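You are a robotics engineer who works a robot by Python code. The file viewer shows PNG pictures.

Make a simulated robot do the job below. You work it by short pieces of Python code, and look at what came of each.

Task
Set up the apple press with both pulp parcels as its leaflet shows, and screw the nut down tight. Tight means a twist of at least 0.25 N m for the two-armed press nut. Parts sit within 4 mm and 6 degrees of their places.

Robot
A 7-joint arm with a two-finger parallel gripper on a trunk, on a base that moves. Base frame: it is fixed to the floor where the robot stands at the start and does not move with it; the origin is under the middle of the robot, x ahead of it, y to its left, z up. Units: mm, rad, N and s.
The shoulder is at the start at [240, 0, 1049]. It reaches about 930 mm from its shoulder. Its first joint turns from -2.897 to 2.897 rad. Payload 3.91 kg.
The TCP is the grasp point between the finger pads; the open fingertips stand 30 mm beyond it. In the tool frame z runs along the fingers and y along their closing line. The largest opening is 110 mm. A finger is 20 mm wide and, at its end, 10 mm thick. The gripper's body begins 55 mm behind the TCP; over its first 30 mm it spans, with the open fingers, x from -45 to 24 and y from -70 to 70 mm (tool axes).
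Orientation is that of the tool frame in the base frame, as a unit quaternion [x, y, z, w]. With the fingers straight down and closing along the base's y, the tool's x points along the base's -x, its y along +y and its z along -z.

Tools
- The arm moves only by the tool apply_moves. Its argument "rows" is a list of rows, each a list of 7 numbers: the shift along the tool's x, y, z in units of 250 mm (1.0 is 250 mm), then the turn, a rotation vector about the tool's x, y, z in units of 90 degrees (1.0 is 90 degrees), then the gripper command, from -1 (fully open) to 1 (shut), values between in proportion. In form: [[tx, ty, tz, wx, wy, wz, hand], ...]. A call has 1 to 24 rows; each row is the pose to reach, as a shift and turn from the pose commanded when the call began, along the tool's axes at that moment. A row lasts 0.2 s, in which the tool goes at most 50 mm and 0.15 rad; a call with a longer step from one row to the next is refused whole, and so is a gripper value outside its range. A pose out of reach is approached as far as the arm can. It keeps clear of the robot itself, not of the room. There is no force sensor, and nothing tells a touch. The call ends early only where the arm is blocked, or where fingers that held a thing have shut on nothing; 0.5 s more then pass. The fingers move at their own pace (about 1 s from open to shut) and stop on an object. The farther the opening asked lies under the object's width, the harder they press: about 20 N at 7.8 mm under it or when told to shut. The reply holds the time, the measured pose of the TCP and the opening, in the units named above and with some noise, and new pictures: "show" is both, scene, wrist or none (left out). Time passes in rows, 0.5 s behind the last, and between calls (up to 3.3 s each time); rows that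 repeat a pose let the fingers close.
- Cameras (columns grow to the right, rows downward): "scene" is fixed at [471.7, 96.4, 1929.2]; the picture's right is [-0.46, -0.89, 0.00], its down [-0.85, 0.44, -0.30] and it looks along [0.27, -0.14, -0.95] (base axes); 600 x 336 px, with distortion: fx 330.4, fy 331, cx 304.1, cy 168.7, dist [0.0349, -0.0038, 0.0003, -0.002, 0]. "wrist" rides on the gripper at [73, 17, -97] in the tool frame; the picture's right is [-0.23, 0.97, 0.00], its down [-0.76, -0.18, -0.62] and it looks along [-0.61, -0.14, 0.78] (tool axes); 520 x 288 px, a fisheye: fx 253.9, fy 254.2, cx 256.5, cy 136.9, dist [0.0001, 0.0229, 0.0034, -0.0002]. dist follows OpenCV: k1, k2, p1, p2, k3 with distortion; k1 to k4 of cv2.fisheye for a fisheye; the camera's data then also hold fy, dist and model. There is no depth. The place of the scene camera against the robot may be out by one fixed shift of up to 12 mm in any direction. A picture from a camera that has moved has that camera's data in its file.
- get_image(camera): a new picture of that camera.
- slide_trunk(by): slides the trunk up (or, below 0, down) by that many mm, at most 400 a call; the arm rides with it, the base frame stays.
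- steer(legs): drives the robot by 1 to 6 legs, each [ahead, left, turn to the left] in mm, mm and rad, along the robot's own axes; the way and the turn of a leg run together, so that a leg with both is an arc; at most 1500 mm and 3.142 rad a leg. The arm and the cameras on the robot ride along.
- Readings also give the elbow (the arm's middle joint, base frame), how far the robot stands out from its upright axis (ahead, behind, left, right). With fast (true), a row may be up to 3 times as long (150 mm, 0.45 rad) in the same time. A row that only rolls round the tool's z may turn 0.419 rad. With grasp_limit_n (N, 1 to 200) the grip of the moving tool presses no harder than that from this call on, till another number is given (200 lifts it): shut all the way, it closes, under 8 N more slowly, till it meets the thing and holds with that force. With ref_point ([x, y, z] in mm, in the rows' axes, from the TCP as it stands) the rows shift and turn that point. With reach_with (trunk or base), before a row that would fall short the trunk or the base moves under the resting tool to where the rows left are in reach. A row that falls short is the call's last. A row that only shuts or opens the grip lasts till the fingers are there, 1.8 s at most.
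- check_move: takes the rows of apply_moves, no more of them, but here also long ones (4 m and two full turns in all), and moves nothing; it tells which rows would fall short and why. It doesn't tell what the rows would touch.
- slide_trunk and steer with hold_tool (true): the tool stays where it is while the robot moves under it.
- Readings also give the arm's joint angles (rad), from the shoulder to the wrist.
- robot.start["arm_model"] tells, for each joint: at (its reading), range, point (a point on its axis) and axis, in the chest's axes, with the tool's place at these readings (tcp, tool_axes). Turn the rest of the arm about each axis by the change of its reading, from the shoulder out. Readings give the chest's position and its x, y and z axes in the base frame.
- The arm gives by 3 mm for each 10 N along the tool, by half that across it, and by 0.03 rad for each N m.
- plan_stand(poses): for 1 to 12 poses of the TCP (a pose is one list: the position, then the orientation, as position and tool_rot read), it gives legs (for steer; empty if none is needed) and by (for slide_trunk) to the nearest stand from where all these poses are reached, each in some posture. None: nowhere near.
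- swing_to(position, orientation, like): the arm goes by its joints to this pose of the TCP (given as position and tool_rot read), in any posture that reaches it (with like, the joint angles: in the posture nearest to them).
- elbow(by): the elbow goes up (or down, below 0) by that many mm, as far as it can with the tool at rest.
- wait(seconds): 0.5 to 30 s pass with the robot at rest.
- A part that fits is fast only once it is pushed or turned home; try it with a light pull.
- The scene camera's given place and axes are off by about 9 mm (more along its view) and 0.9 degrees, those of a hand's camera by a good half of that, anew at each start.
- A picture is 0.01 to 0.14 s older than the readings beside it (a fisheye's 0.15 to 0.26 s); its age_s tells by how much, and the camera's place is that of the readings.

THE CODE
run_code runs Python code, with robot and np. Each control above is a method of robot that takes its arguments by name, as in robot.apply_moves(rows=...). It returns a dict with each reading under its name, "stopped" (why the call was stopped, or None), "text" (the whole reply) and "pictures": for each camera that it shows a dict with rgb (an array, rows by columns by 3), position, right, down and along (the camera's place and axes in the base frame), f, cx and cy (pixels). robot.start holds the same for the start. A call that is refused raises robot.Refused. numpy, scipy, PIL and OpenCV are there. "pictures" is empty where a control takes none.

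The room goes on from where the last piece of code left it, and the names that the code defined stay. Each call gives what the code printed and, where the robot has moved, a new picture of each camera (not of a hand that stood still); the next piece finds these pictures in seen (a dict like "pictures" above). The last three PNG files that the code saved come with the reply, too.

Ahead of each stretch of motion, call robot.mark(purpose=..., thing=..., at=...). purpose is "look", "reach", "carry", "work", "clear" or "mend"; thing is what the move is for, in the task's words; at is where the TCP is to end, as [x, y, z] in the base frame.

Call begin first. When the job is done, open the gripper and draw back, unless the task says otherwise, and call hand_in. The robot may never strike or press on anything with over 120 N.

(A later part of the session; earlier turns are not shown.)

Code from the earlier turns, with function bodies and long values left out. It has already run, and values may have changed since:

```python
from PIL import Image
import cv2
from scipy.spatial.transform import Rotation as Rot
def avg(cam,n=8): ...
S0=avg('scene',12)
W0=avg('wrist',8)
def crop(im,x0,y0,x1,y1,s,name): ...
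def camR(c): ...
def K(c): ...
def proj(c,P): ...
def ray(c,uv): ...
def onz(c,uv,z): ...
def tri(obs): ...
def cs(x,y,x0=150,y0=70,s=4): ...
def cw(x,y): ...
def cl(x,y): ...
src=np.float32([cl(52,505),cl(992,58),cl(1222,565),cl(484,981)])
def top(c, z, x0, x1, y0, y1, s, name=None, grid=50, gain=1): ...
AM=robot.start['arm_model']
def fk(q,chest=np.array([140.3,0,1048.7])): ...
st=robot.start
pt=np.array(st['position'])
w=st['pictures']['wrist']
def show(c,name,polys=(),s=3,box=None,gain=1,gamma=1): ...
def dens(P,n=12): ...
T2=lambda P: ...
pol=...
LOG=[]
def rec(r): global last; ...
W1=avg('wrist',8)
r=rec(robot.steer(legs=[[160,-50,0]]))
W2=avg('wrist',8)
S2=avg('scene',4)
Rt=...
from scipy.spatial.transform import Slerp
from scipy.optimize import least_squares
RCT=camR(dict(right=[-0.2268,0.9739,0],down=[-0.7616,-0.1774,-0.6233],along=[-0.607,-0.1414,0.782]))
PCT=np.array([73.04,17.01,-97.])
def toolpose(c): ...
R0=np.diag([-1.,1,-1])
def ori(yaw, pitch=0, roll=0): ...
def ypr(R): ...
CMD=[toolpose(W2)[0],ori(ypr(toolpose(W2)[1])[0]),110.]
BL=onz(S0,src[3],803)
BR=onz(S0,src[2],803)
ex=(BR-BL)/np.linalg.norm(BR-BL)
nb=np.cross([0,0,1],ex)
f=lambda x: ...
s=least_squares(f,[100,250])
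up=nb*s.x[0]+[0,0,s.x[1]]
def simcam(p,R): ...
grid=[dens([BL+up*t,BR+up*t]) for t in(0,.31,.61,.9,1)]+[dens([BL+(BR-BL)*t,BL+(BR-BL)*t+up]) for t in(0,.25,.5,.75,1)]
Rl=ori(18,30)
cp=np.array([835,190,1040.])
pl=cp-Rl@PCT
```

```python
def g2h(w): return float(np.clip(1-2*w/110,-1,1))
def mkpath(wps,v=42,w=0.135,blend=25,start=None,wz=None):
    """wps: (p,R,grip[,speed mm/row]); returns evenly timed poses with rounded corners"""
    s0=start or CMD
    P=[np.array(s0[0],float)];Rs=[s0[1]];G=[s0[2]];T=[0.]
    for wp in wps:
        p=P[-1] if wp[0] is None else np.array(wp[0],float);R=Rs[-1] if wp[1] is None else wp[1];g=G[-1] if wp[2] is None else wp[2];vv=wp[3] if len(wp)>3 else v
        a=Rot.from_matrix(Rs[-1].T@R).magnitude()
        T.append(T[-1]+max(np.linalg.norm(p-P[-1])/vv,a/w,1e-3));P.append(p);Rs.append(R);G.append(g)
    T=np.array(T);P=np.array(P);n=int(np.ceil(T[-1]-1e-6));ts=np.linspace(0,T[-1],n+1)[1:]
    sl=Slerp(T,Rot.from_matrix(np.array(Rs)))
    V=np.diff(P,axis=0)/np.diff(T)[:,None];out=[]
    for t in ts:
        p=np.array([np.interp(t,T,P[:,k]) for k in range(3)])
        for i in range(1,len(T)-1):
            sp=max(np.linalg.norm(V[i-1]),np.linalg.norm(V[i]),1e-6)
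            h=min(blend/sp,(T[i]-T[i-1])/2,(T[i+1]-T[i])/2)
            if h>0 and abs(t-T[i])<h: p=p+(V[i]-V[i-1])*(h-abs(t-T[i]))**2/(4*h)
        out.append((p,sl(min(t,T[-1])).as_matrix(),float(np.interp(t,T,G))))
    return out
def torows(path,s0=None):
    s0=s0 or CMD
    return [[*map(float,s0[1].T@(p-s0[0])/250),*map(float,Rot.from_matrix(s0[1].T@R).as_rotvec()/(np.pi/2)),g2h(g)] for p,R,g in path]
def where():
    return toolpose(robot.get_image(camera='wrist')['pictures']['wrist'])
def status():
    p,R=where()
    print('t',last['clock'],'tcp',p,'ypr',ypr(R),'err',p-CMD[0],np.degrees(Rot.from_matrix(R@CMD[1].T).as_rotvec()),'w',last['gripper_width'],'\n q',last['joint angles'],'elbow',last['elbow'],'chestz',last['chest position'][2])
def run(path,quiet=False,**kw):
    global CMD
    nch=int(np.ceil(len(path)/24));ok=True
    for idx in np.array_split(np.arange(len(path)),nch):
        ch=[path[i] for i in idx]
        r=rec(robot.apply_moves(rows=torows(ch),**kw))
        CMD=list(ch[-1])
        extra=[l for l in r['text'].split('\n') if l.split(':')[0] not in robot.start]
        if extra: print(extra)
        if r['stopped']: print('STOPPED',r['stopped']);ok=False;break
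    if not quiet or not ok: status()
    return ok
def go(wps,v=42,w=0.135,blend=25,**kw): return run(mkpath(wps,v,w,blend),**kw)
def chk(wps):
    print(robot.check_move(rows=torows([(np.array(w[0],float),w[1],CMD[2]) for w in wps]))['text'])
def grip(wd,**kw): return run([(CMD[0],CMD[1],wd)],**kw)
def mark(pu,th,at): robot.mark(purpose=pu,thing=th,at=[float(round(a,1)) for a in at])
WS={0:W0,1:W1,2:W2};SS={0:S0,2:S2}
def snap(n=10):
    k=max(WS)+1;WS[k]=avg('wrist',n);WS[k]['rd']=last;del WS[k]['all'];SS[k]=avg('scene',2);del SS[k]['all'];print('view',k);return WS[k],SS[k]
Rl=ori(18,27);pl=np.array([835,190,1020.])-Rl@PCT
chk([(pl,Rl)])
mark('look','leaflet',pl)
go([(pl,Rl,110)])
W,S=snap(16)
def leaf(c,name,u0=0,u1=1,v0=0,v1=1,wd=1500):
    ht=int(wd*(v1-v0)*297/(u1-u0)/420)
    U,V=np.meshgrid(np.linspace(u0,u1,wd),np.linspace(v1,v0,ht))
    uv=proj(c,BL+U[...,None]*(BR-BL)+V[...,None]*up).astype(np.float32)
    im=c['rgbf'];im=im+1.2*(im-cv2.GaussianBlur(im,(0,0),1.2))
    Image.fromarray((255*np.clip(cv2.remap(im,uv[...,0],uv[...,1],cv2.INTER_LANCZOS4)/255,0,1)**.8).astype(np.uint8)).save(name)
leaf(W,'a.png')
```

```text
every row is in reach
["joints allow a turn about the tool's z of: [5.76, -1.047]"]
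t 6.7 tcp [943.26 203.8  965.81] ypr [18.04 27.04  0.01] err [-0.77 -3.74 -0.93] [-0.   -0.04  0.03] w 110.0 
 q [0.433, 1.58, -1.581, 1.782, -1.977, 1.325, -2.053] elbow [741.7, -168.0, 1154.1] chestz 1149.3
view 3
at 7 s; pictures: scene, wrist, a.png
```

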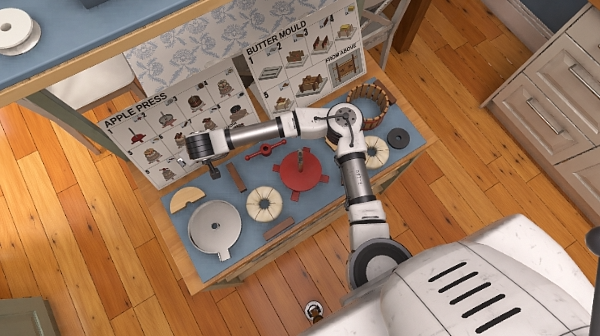

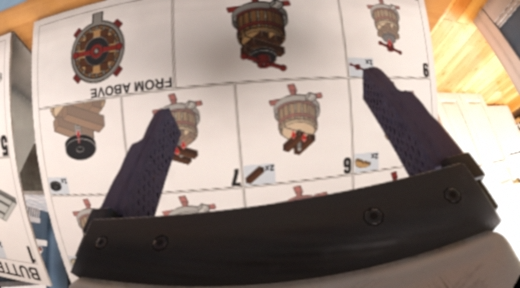

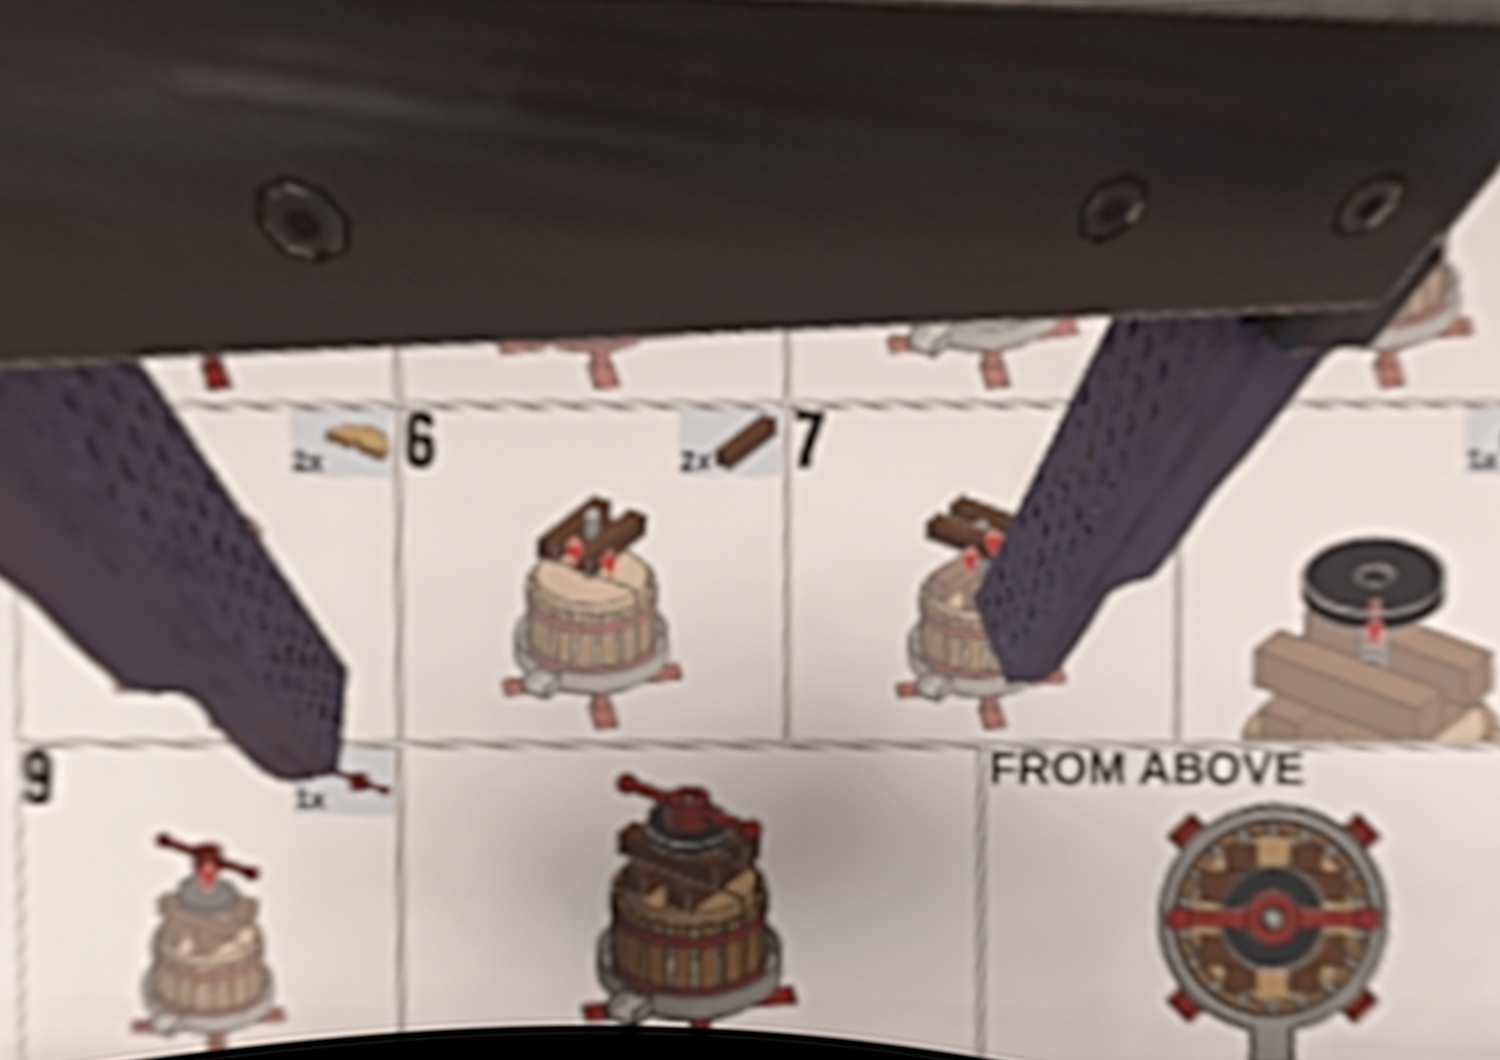

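```python
print(last['text']);print(CMD[0])
leaf(W,'a.png',.73,.97,-.04,.27,1100)
leaf(W,'b.png',.33,.58,0,.3,1100)
leaf(W,'c.png',.28,1.04,.28,.62,1700)
```

```text
clock: 6.7
position: [942.8, 204.4, 966.1]
tool_rot: [-0.153, 0.96, 0.037, 0.231]
gripper_width: 110.0
joint angles: [0.433, 1.58, -1.581, 1.782, -1.977, 1.325, -2.053]
elbow: [741.7, -168.0, 1154.1]
joints allow a turn about the tool's z of: [5.76, -1.047]
trunk travel left (down, up): [-663.0, 20.0]
robot x, y, heading: [160.3, -49.5, 0.003]
stands out: [825.0, 340.0, 340.0, 340.0]
chest position: [299.2, -49.7, 1149.3]
chest axes: [[1.0, 0.0009, 0.0001], [-0.0009, 1.0, 0.0], [-0.0001, 0.0, 1.0]]
[944.03 207.54 966.73]
at 7 s; pictures: a.png, b.png, c.png
```

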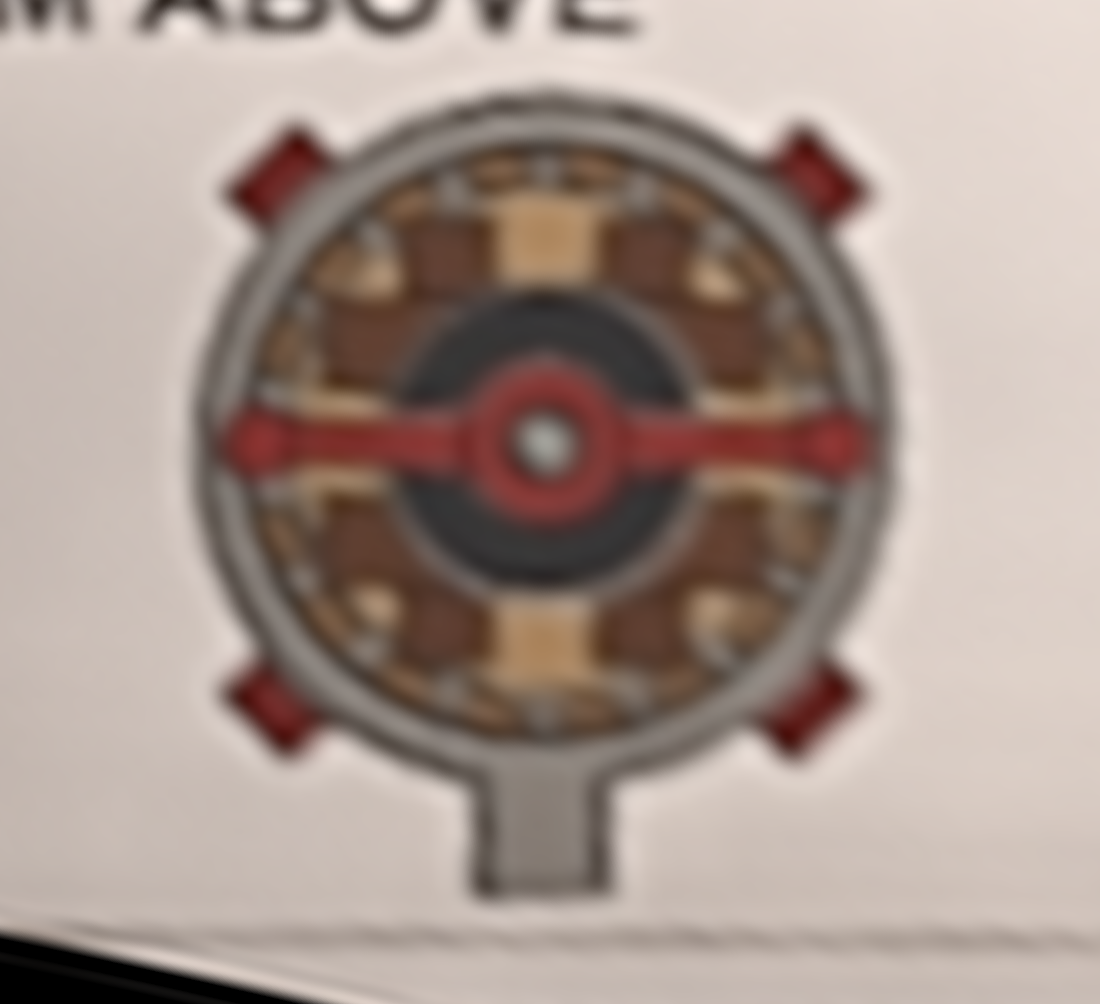

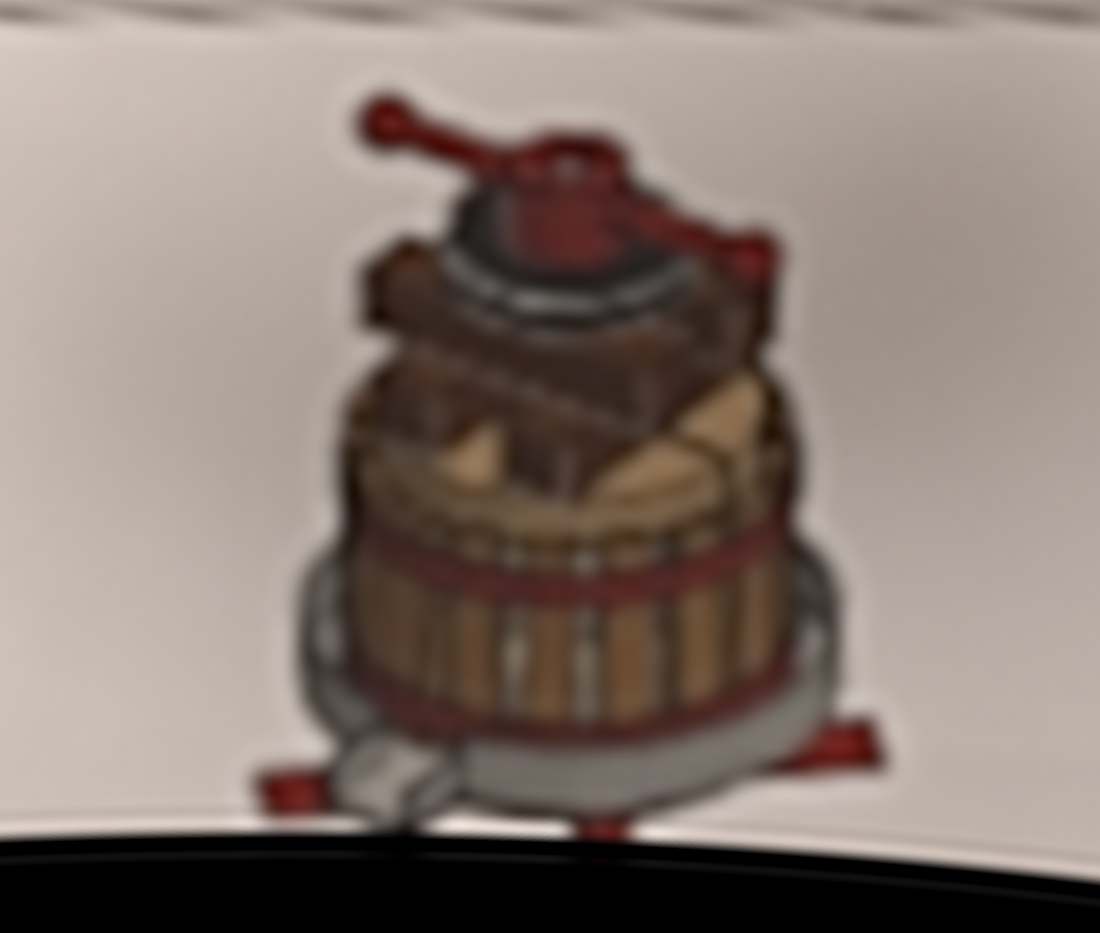

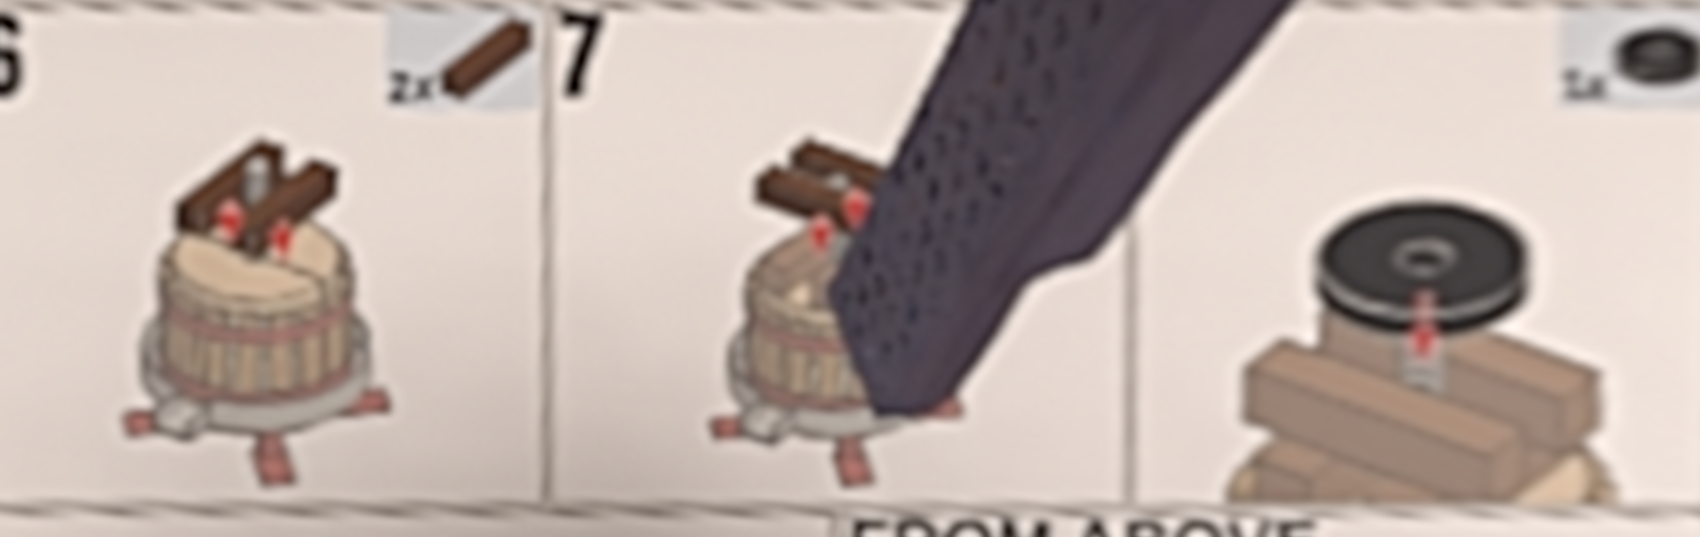

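```python
CH=np.array([299.,-49.6,1149.])
def jac(q):
    p,R,_=fk(q,CH);J=np.zeros((6,7))
    for i in range(7):
        d=np.array(q,float);d[i]+=1e-5;p2,R2,_=fk(d,CH)
        J[:3,i]=(p2-p)/1e-5/1000;J[3:,i]=Rot.from_matrix(R2@R.T).as_rotvec()/1e-5
    return p,R,J
RNG=np.array(AM['range'])
def iksim(q,path,Wt=np.ones(7)):
    q=np.array(q,float);out=[]
    for pt_,Rt_,g in path:
        for it in range(6):
            p,R,J=jac(q);e=np.r_[(pt_-p)/1000,Rot.from_matrix(Rt_@R.T).as_rotvec()]
            Jw=J*Wt
            q=np.clip(q+(0.5 if it<2 else 1)*Wt*(Jw.T@np.linalg.solve(Jw@Jw.T+1e-6*np.eye(6),e)),RNG[:,0],RNG[:,1])
        out.append(q.copy())
    return np.array(out)
s2=[toolpose(W2)[0],ori(0),110]
qs=iksim(W2['rd']['joint angles'],mkpath([(pl,Rl,110)],start=s2));print(qs[-1],last['joint angles'],fk(qs[-1],CH)[2][3])
print(fk(last['joint angles'],CH)[0],fk(W2['rd']['joint angles'],CH)[0])
qs=iksim(last['joint angles'],mkpath([([745,375,930],ori(0),40),([745,375,840],None,40)]))
for q in qs: print(q,fk(q,CH)[2][3],fk(q,CH)[2][5])
crop(S['rgbf'],150,70,440,300,5,'b.png')
```

```text
[ 0.41  1.44 -1.46  1.77 -2.08  1.46 -2.12] [0.433, 1.58, -1.581, 1.782, -1.977, 1.325, -2.053] [ 740.17 -161.22 1104.36]
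[942.7  203.83 965.31] [ 566.88  206.01 1278.58]
[ 0.35  1.58 -1.58  1.77 -1.93  1.4  -1.95] [ 748.94 -141.18 1151.78] [ 837.46  209.55 1149.9 ]
[ 0.28  1.57 -1.57  1.77 -1.88  1.46 -1.86] [ 754.62 -115.85 1149.19] [ 820.18  239.9  1149.57]
[ 0.21  1.56 -1.56  1.75 -1.83  1.51 -1.76] [ 758.54  -89.22 1145.12] [ 803.46  269.71 1148.31]
[ 0.13  1.54 -1.55  1.73 -1.78  1.55 -1.67] [ 760.41  -61.74 1139.77] [ 787.22  298.95 1146.07]
[ 0.05  1.52 -1.55  1.69 -1.73  1.59 -1.59] [ 760.05  -33.84 1133.35] [ 771.34  327.6  1142.84]
[-0.02  1.5  -1.54  1.65 -1.68  1.61 -1.5 ] [ 757.35   -5.9  1126.1 ] [ 755.74  355.62 1138.6 ]
[-0.07  1.47 -1.54  1.62 -1.67  1.6  -1.45] [ 753.7    12.23 1114.08] [ 746.24  373.81 1121.84]
[-0.08  1.42 -1.59  1.6  -1.72  1.55 -1.46] [ 751.16   13.44 1095.52] [ 744.88  374.95 1084.19]
[-0.08  1.37 -1.64  1.58 -1.77  1.5  -1.47] [ 747.53   14.59 1076.48] [ 744.88  374.95 1045.  ]
at 7 s; pictures: b.png
```

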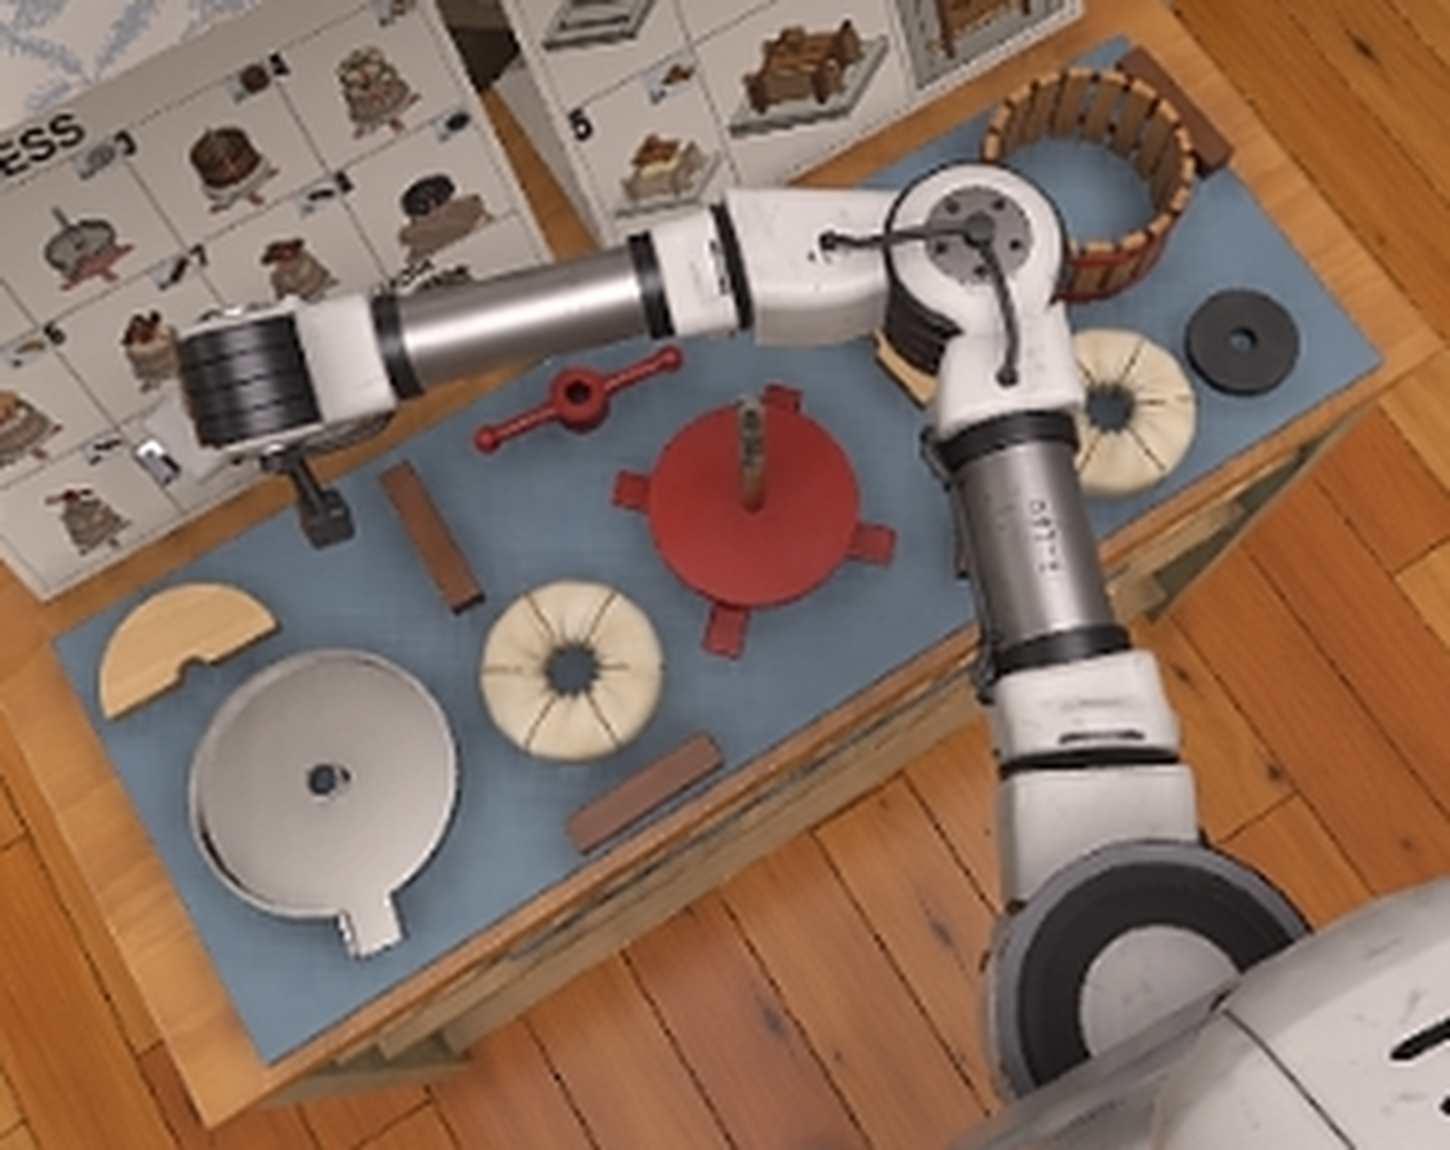

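```python
mark('reach','juice tray',[742,376,930])
r=rec(robot.elbow(by=150)); status()
go([([800,290,965],ori(8,10),110)])
W,S=snap(12); show(W,'a.png');
```

```text
t 8.1 tcp [943.14 204.51 965.91] ypr [17.84 27.11 -0.08] err [-0.89 -3.03 -0.82] [ 0.1  -0.08 -0.12] w 110.0 
 q [0.325, 2.056, -2.007, 1.782, -1.634, 0.855, -1.925] elbow [717.2, -121.8, 1301.6] chestz 1147.1
["joints allow a turn about the tool's z of: [4.538, -1.396]"]
t 9.2 tcp [799.81 290.82 963.78] ypr [7.97 9.8  0.12] err [-0.19  0.82 -1.22] [-0.14  0.18 -0.05] w 110.0 
 q [0.152, 1.866, -1.756, 1.829, -1.503, 1.314, -1.618] elbow [748.5, -65.9, 1249.7] chestz 1148.0
view 4
at 9 s; pictures: scene, wrist, a.png
```

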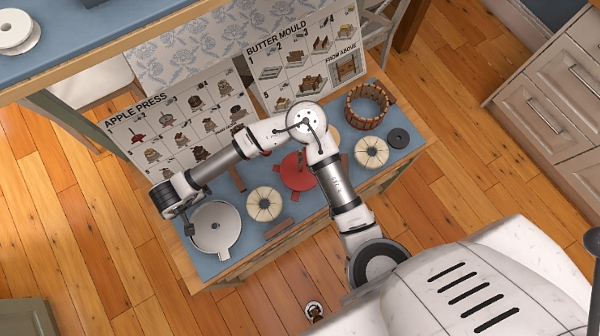

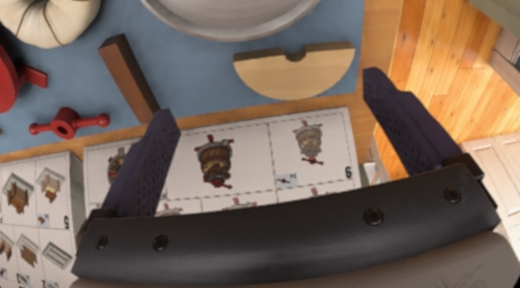

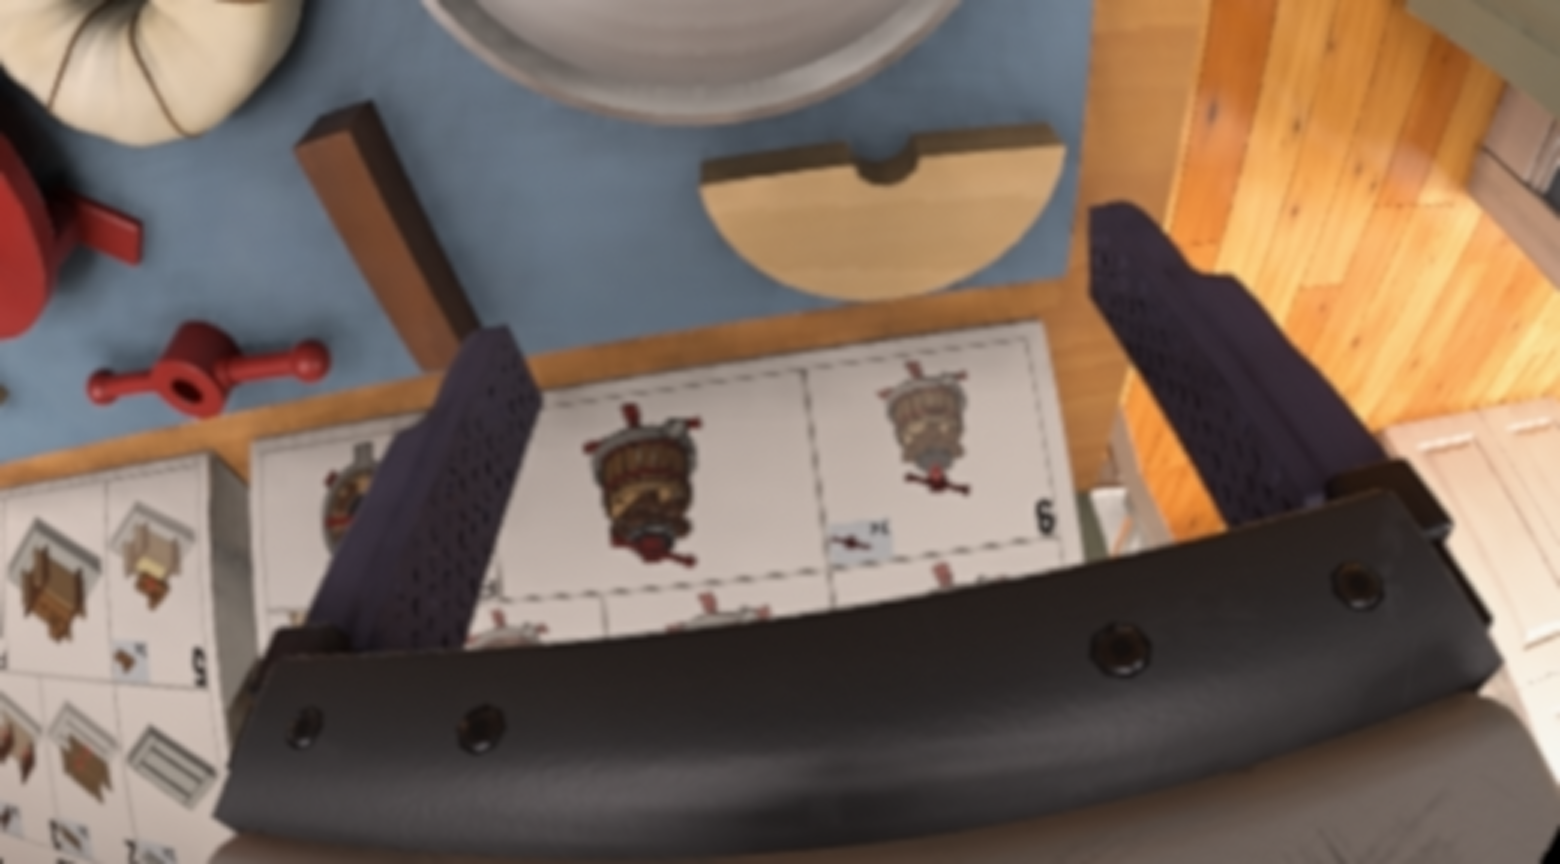

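```python
go([([765,376,915],ori(-4,-20),40)])
W,S=snap(12); show(W,'a.png');
```

```text
["joints allow a turn about the tool's z of: [5.061, -1.396]"]
t 10.7 tcp [764.04 377.35 914.18] ypr [ -4.   -20.07   0.19] err [-0.96  1.35 -0.82] [-0.17  0.09  0.07] w 39.8 
 q [-0.105, 1.609, -1.728, 1.346, -1.147, 1.459, -1.674] elbow [752.0, 23.4, 1152.0] chestz 1148.0
view 5
at 11 s; pictures: scene, wrist, a.png
```

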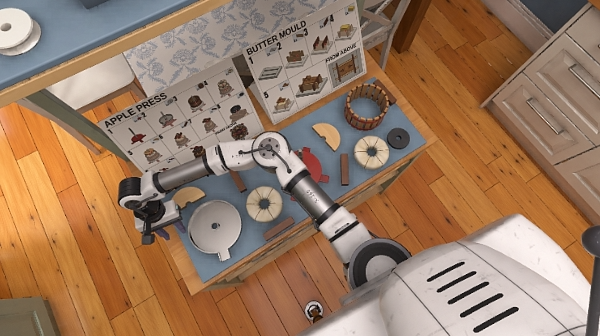

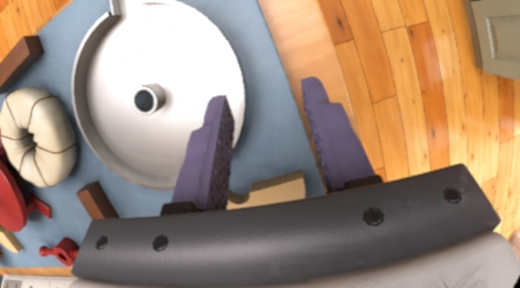

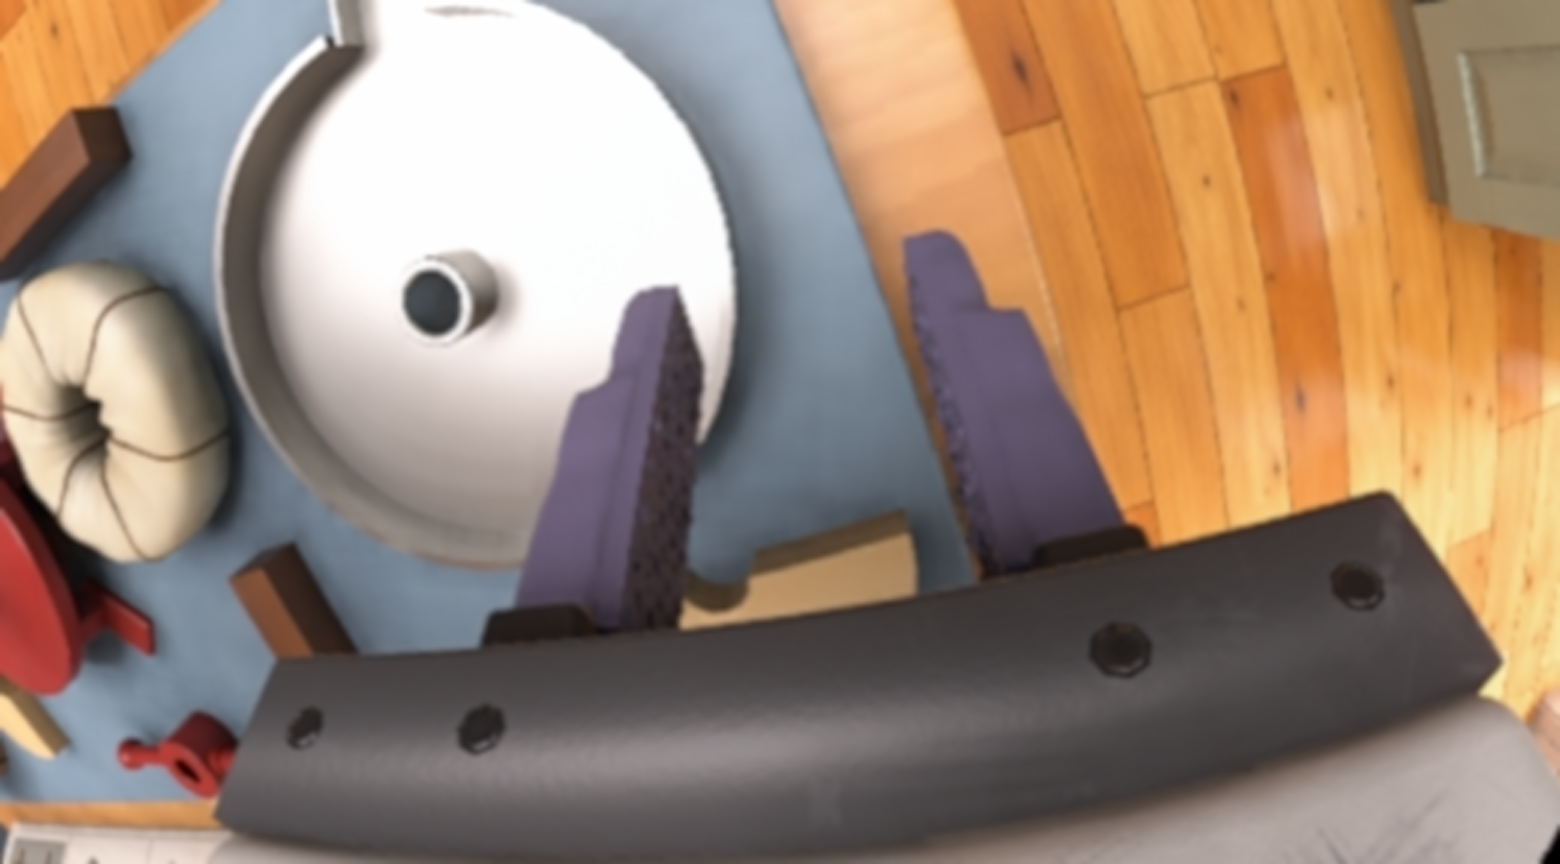

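```python
c3=lambda x,y:cs(x,y,0,0,3)
c5=lambda x,y:cs(x,y,150,70,5)
OBS={
'matBL':{'S':c5(52,640),0:cw(1231,566),2:c3(1066,338),4:c3(1066,275)},
'matFL':{'S':c5(271,1066),0:cw(1181,164)},
'matFR':{'S':c5(1382,360),0:cw(52,507),2:c3(146,323)},
'nut':{'S':c5(579,393),0:cw(701,661),2:c3(648,421),4:c3(183,387),5:c3(186,773)},
'nutL':{'S':c5(487,439),0:cw(792,646),2:c3(721,404),4:c3(311,359)},
'nutR':{'S':c5(670,358),0:cw(612,665),2:c3(581,427),4:c3(102,387),5:c3(130,753)},
'hole':{'S':c5(324,780),0:cw(1028,435),2:c3(908,189),5:c3(432,301)},
'h1L':{'S':c5(108,720),2:c3(1051,281),4:c3(1066,143),5:c3(912,531)},
'h1R':{'S':c5(278,623),2:c3(911,310),4:c3(699,184)},
'lBL':{'S':c5(44,600),2:c3(1062,362),4:c3(1041,320)},
'lBR':{'S':src[2],2:c3(650,465),4:c3(250,440)},
'bA1':{'S':c5(481,592),2:c3(750,299),4:c3(295,151),5:c3(231,579)},
'bA2':{'S':c5(451,609),2:c3(776,292),4:c3(349,128),5:c3(266,567)},
'parc2':{'S':cs(886,326),0:cw(219,558),2:c3(277,342)},
}
CAL=dict(wt=np.zeros(3),wr=np.zeros(3),st=np.zeros(3),sr=np.zeros(3))
def cal(c,P=None):
    P=P or CAL;d=dict(c)
    if c['model']=='fisheye':
        p,R=toolpose(c);Rc=R@Rot.from_rotvec(np.radians(P['wr'])).as_matrix()@RCT;d['position']=p+R@(PCT+P['wt']);d['tp']=p;d['tR']=R
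    else:
        Rc=Rot.from_rotvec(np.radians(P['sr'])).as_matrix()@camR(c);d['position']=c['position']+P['st']
    d['right'],d['down'],d['along']=Rc.T;return d
names=list(OBS);getc=lambda k:S0 if k=='S' else WS[k]
X0=np.array([tri([(getc(k),u) for k,u in OBS[n].items()])[0] for n in names])
FP=[(4,[10,55,30],c3(1089,208)),(4,[-10,55,30],c3(1089,293)),(4,[10,-55,30],c3(508,325)),(4,[-10,-55,30],c3(543,400)),(5,[10,20,30],c3(904,238)),(5,[10,-20,30],c3(677,286)),(5,[-10,-20,30],c3(704,368))]
def f(x):
    P=dict(wt=x[:3],wr=x[3:6],st=x[6:9],sr=x[9:12]);C={k:cal(getc(k),P) for k in('S',0,2,4,5)};X=x[12:].reshape(-1,3)
    r=[proj(C[k],X[i])-u for i,n in enumerate(names) for k,u in OBS[n].items()]
    r+=[.5*(proj(C[k],C[k]['tp']+C[k]['tR']@p)-u) for k,p,u in FP]
    return np.r_[np.concatenate(r)/.4,x[:3]/4,x[3:6]/.5,x[6:9]/12,x[9:12]/.8]
s=least_squares(f,np.r_[np.zeros(12),X0.ravel()],loss='soft_l1')
print(s.x[:12],np.sqrt(np.mean(s.fun**2))*.4);print(np.sqrt(np.diag(np.linalg.inv(s.jac.T@s.jac)))[:12])
i=0
for n,X in zip(names,s.x[12:].reshape(-1,3)):
    m=2*len(OBS[n]);print(n,X,s.fun[i:i+m]*.4);i+=m
print(s.fun[i:-12]*.8)
x=s.x;CAL=dict(wt=x[:3],wr=x[3:6],st=x[6:9],sr=x[9:12])
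def fing(c,w):
    T=lambda P:c['tp']+dens(P)@c['tR'].T;h=w/2
    return [T([[10,s*h,-55],[10,s*h,30],[-10,s*h,30],[-10,s*h,-55]]) for s in(1,-1)]+[T([[10,s*h,30],[10,s*(h+10),30],[10,s*(h+10),-55]]) for s in(1,-1)]
c=cal(WS[5]);show(c,'a.png',fing(c,40),s=6,box=(150,60,400,220))
c=cal(WS[4]);show(c,'b.png',fing(c,110),s=4,box=(80,50,490,230),gamma=.7);
```

```text
[ -3.88  -7.65   8.6   -0.75   0.09   0.08   3.41 -21.75 -15.79   0.63   0.55  -0.38] 0.49902036465060085
[ 0.45  0.36  0.67  0.13  0.09  0.11  9.49 10.6   5.08  0.52  0.5   0.2 ]
matBL [905.14 403.48 811.2 ] [ 0.18  0.68  0.33 -0.53 -0.02 -0.34 -0.14  1.06]
matFL [587.38 377.31 809.38] [ 0.13 -0.04  0.1  -0.  ]
matFR [ 660.9  -511.69  795.79] [-0.06  0.15 -0.88 -0.29  0.37  0.98]
nut [894.32  14.25 830.03] [-0.11  0.33 -0.69  0.84 -0.18 -0.16  0.73  0.54 -0.08 -1.45]
nutL [899.03  83.5  818.62] [ 0.19 -0.18 -0.02 -0.57  0.47 -0.51 -0.08  0.33]
nutR [892.46 -55.35 820.49] [-0.04  0.09  0.19 -0.56 -0.59 -0.25  0.12  0.11 -0.11  0.26]
hole [732.04 274.33 828.24] [ 0.35 -0.28  0.34 -0.08 -0.08  1.5   0.   -0.17]
h1L [834.81 386.44 826.23] [-0.4   0.03  0.37  0.23 -0.14  0.29 -0.12 -0.44]
h1R [847.38 264.15 814.09] [-0.01 -0.19  0.25  0.91 -0.06 -0.23]
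lBL [944.17 404.77 793.12] [-0.38  0.07 -0.26 -0.69 -0.04  0.16]
lBR [971.47 -15.13 794.95] [ 0.34  0.47 -0.37 -1.11  0.33  0.96]
bA1 [800.39 133.83 826.65] [-0.3  -0.39 -0.13  1.56  0.01 -0.62 -0.04  0.1 ]
bA2 [798.76 156.16 825.22] [-0.07 -0.25 -0.06  1.17  0.11  0.03 -0.1  -0.38]
parc2 [ 712.92 -305.38  836.76] [ 0.15 -0.09  0.45  0.25 -0.17 -0.39]
[ 0.84 -1.9   1.09  1.66 -1.88  0.13 -0.12  2.2  -1.07 -0.85 -0.04 -1.17  1.22  1.34]
at 11 s; pictures: a.png, b.png
```

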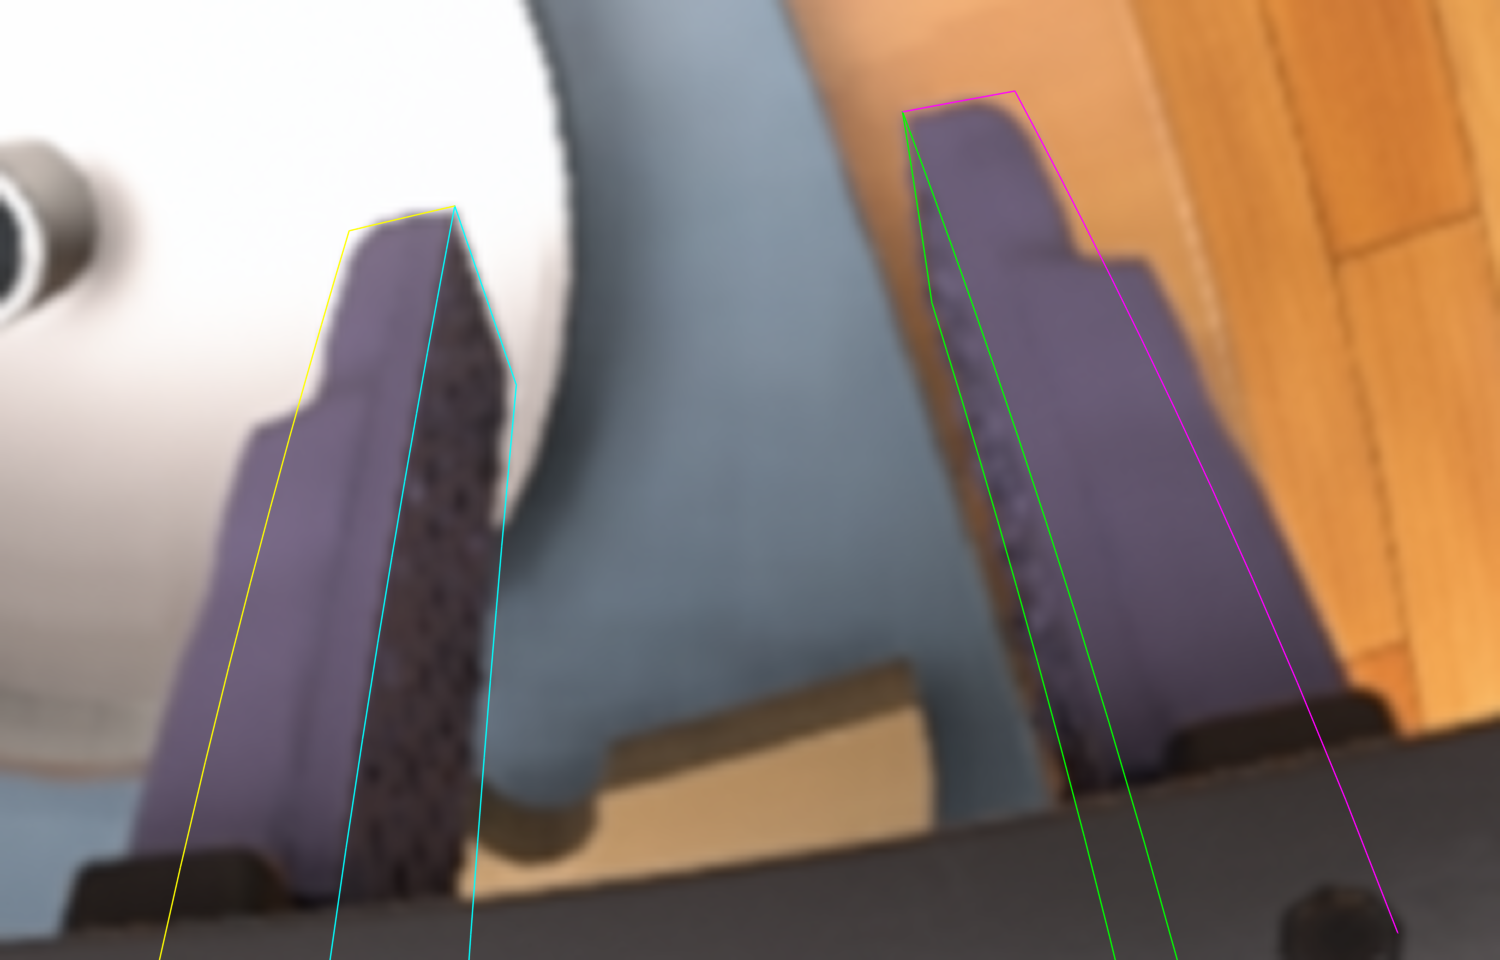

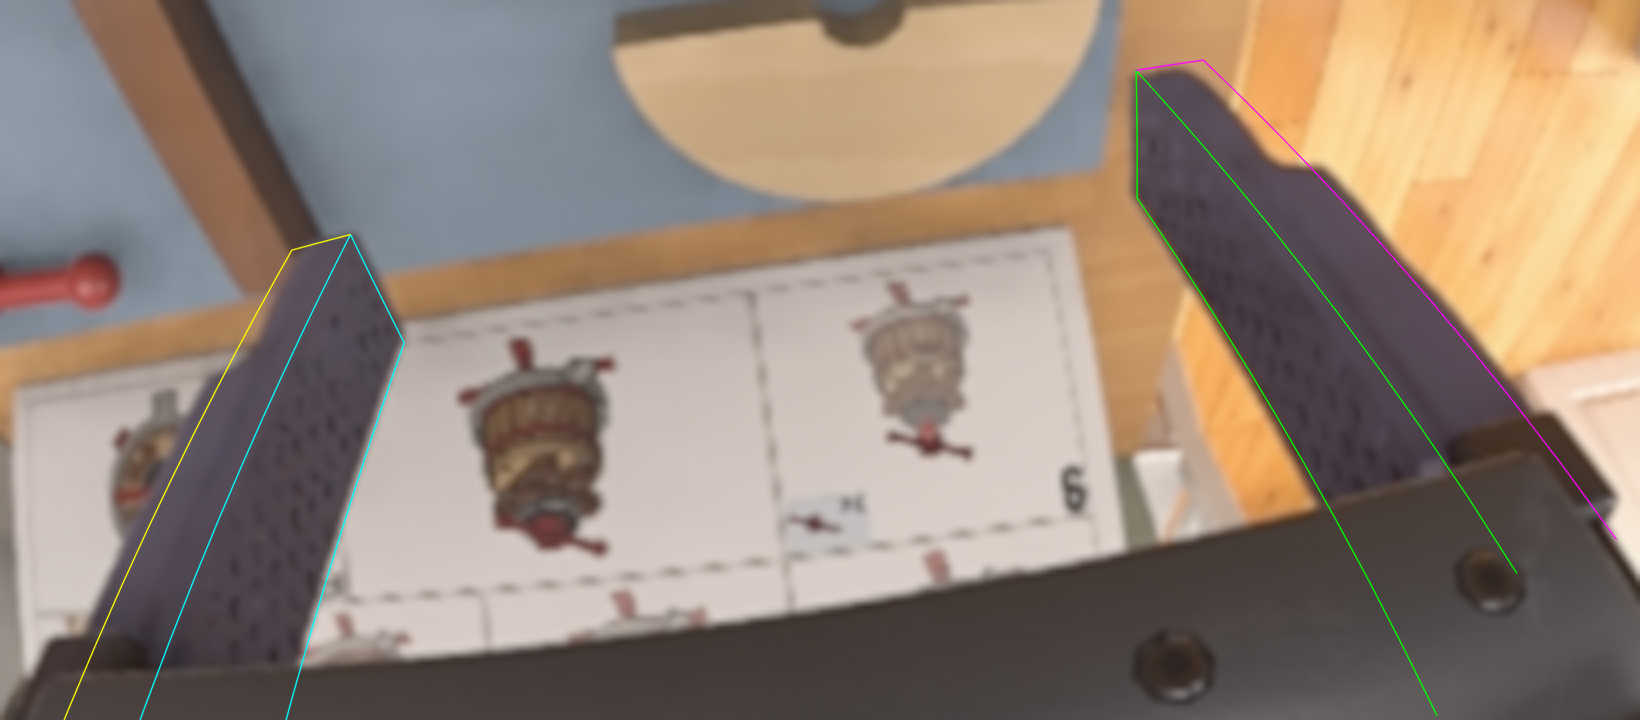

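```python
Wn=avg('wrist',12)
print(toolpose(Wn)[0],toolpose(WS[5])[0],ypr(toolpose(Wn)[1]),Wn['age_s'],WS[5]['age_s'])
def shift(a,b,box):
    x0,y0,x1,y1=box;A=a[y0:y1,x0:x1].mean(2).astype(np.float32);B=b[y0:y1,x0:x1].mean(2).astype(np.float32)
    M=np.eye(2,3,dtype=np.float32);cc,M=cv2.findTransformECC(A,B,M,cv2.MOTION_TRANSLATION);return M[:,2],round(cc,3)
for box in[(0,0,180,180),(370,0,520,140),(300,190,480,240)]: print(shift(WS[5]['rgbf'],Wn['rgbf'],box),shift(seen['wrist']['rgb'],Wn['rgbf'],box))
print(robot.get_image(camera='wrist')['text'])
for k in (0,1,2,3,4,5):
    print(k,toolpose(WS[k])[0],WS[k].get('rd',robot.start)['position'])
```

```text
[764.04 377.35 914.18] [764.04 377.35 914.18] [ -4.   -20.07   0.19] 0.189 0.189
(array([-0.,  0.], dtype=float32), 1.0) (array([-0.  , -0.02], dtype=float32), 0.999)
(array([-0.,  0.], dtype=float32), 1.0) (array([-0.01, -0.  ], dtype=float32), 1.0)
(array([ 0., -0.], dtype=float32), 1.0) (array([ 0., -0.], dtype=float32), 1.0)
taken
0 [ 408.42  256.07 1177.91] [407.9, 256.0, 1177.9]
1 [ 409.26  255.95 1275.64] [408.9, 256.2, 1276.5]
2 [ 567.15  206.09 1277.53] [564.7, 206.9, 1277.0]
3 [943.26 203.8  965.81] [942.8, 204.4, 966.1]
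4 [799.81 290.82 963.78] [797.9, 290.6, 964.8]
5 [764.04 377.35 914.18] [763.1, 376.5, 915.6]
at 11 s; pictures: none, as the robot has not moved
```

```python
r=rec(robot.wait(seconds=0.5));status();print(last['position'])
Wn=avg('wrist',12)
for box in[(0,0,180,180),(370,0,520,140),(300,190,480,240)]: print(shift(WS[5]['rgbf'],Wn['rgbf'],box))
```

```text
t 11.2 tcp [764.07 376.63 914.81] ypr [ -4.   -19.96   0.07] err [-0.93  0.63 -0.19] [-0.07 -0.04  0.02] w 39.8 
 q [-0.103, 1.609, -1.728, 1.349, -1.148, 1.456, -1.672] elbow [754.9, 21.4, 1157.7] chestz 1148.0
[763.5, 376.1, 915.7]
(array([-0.2 ,  1.42], dtype=float32), 0.997)
(array([-0.53,  0.49], dtype=float32), 0.996)
(array([-0.34, -0.07], dtype=float32), 0.987)
at 11 s; pictures: scene, wrist
```

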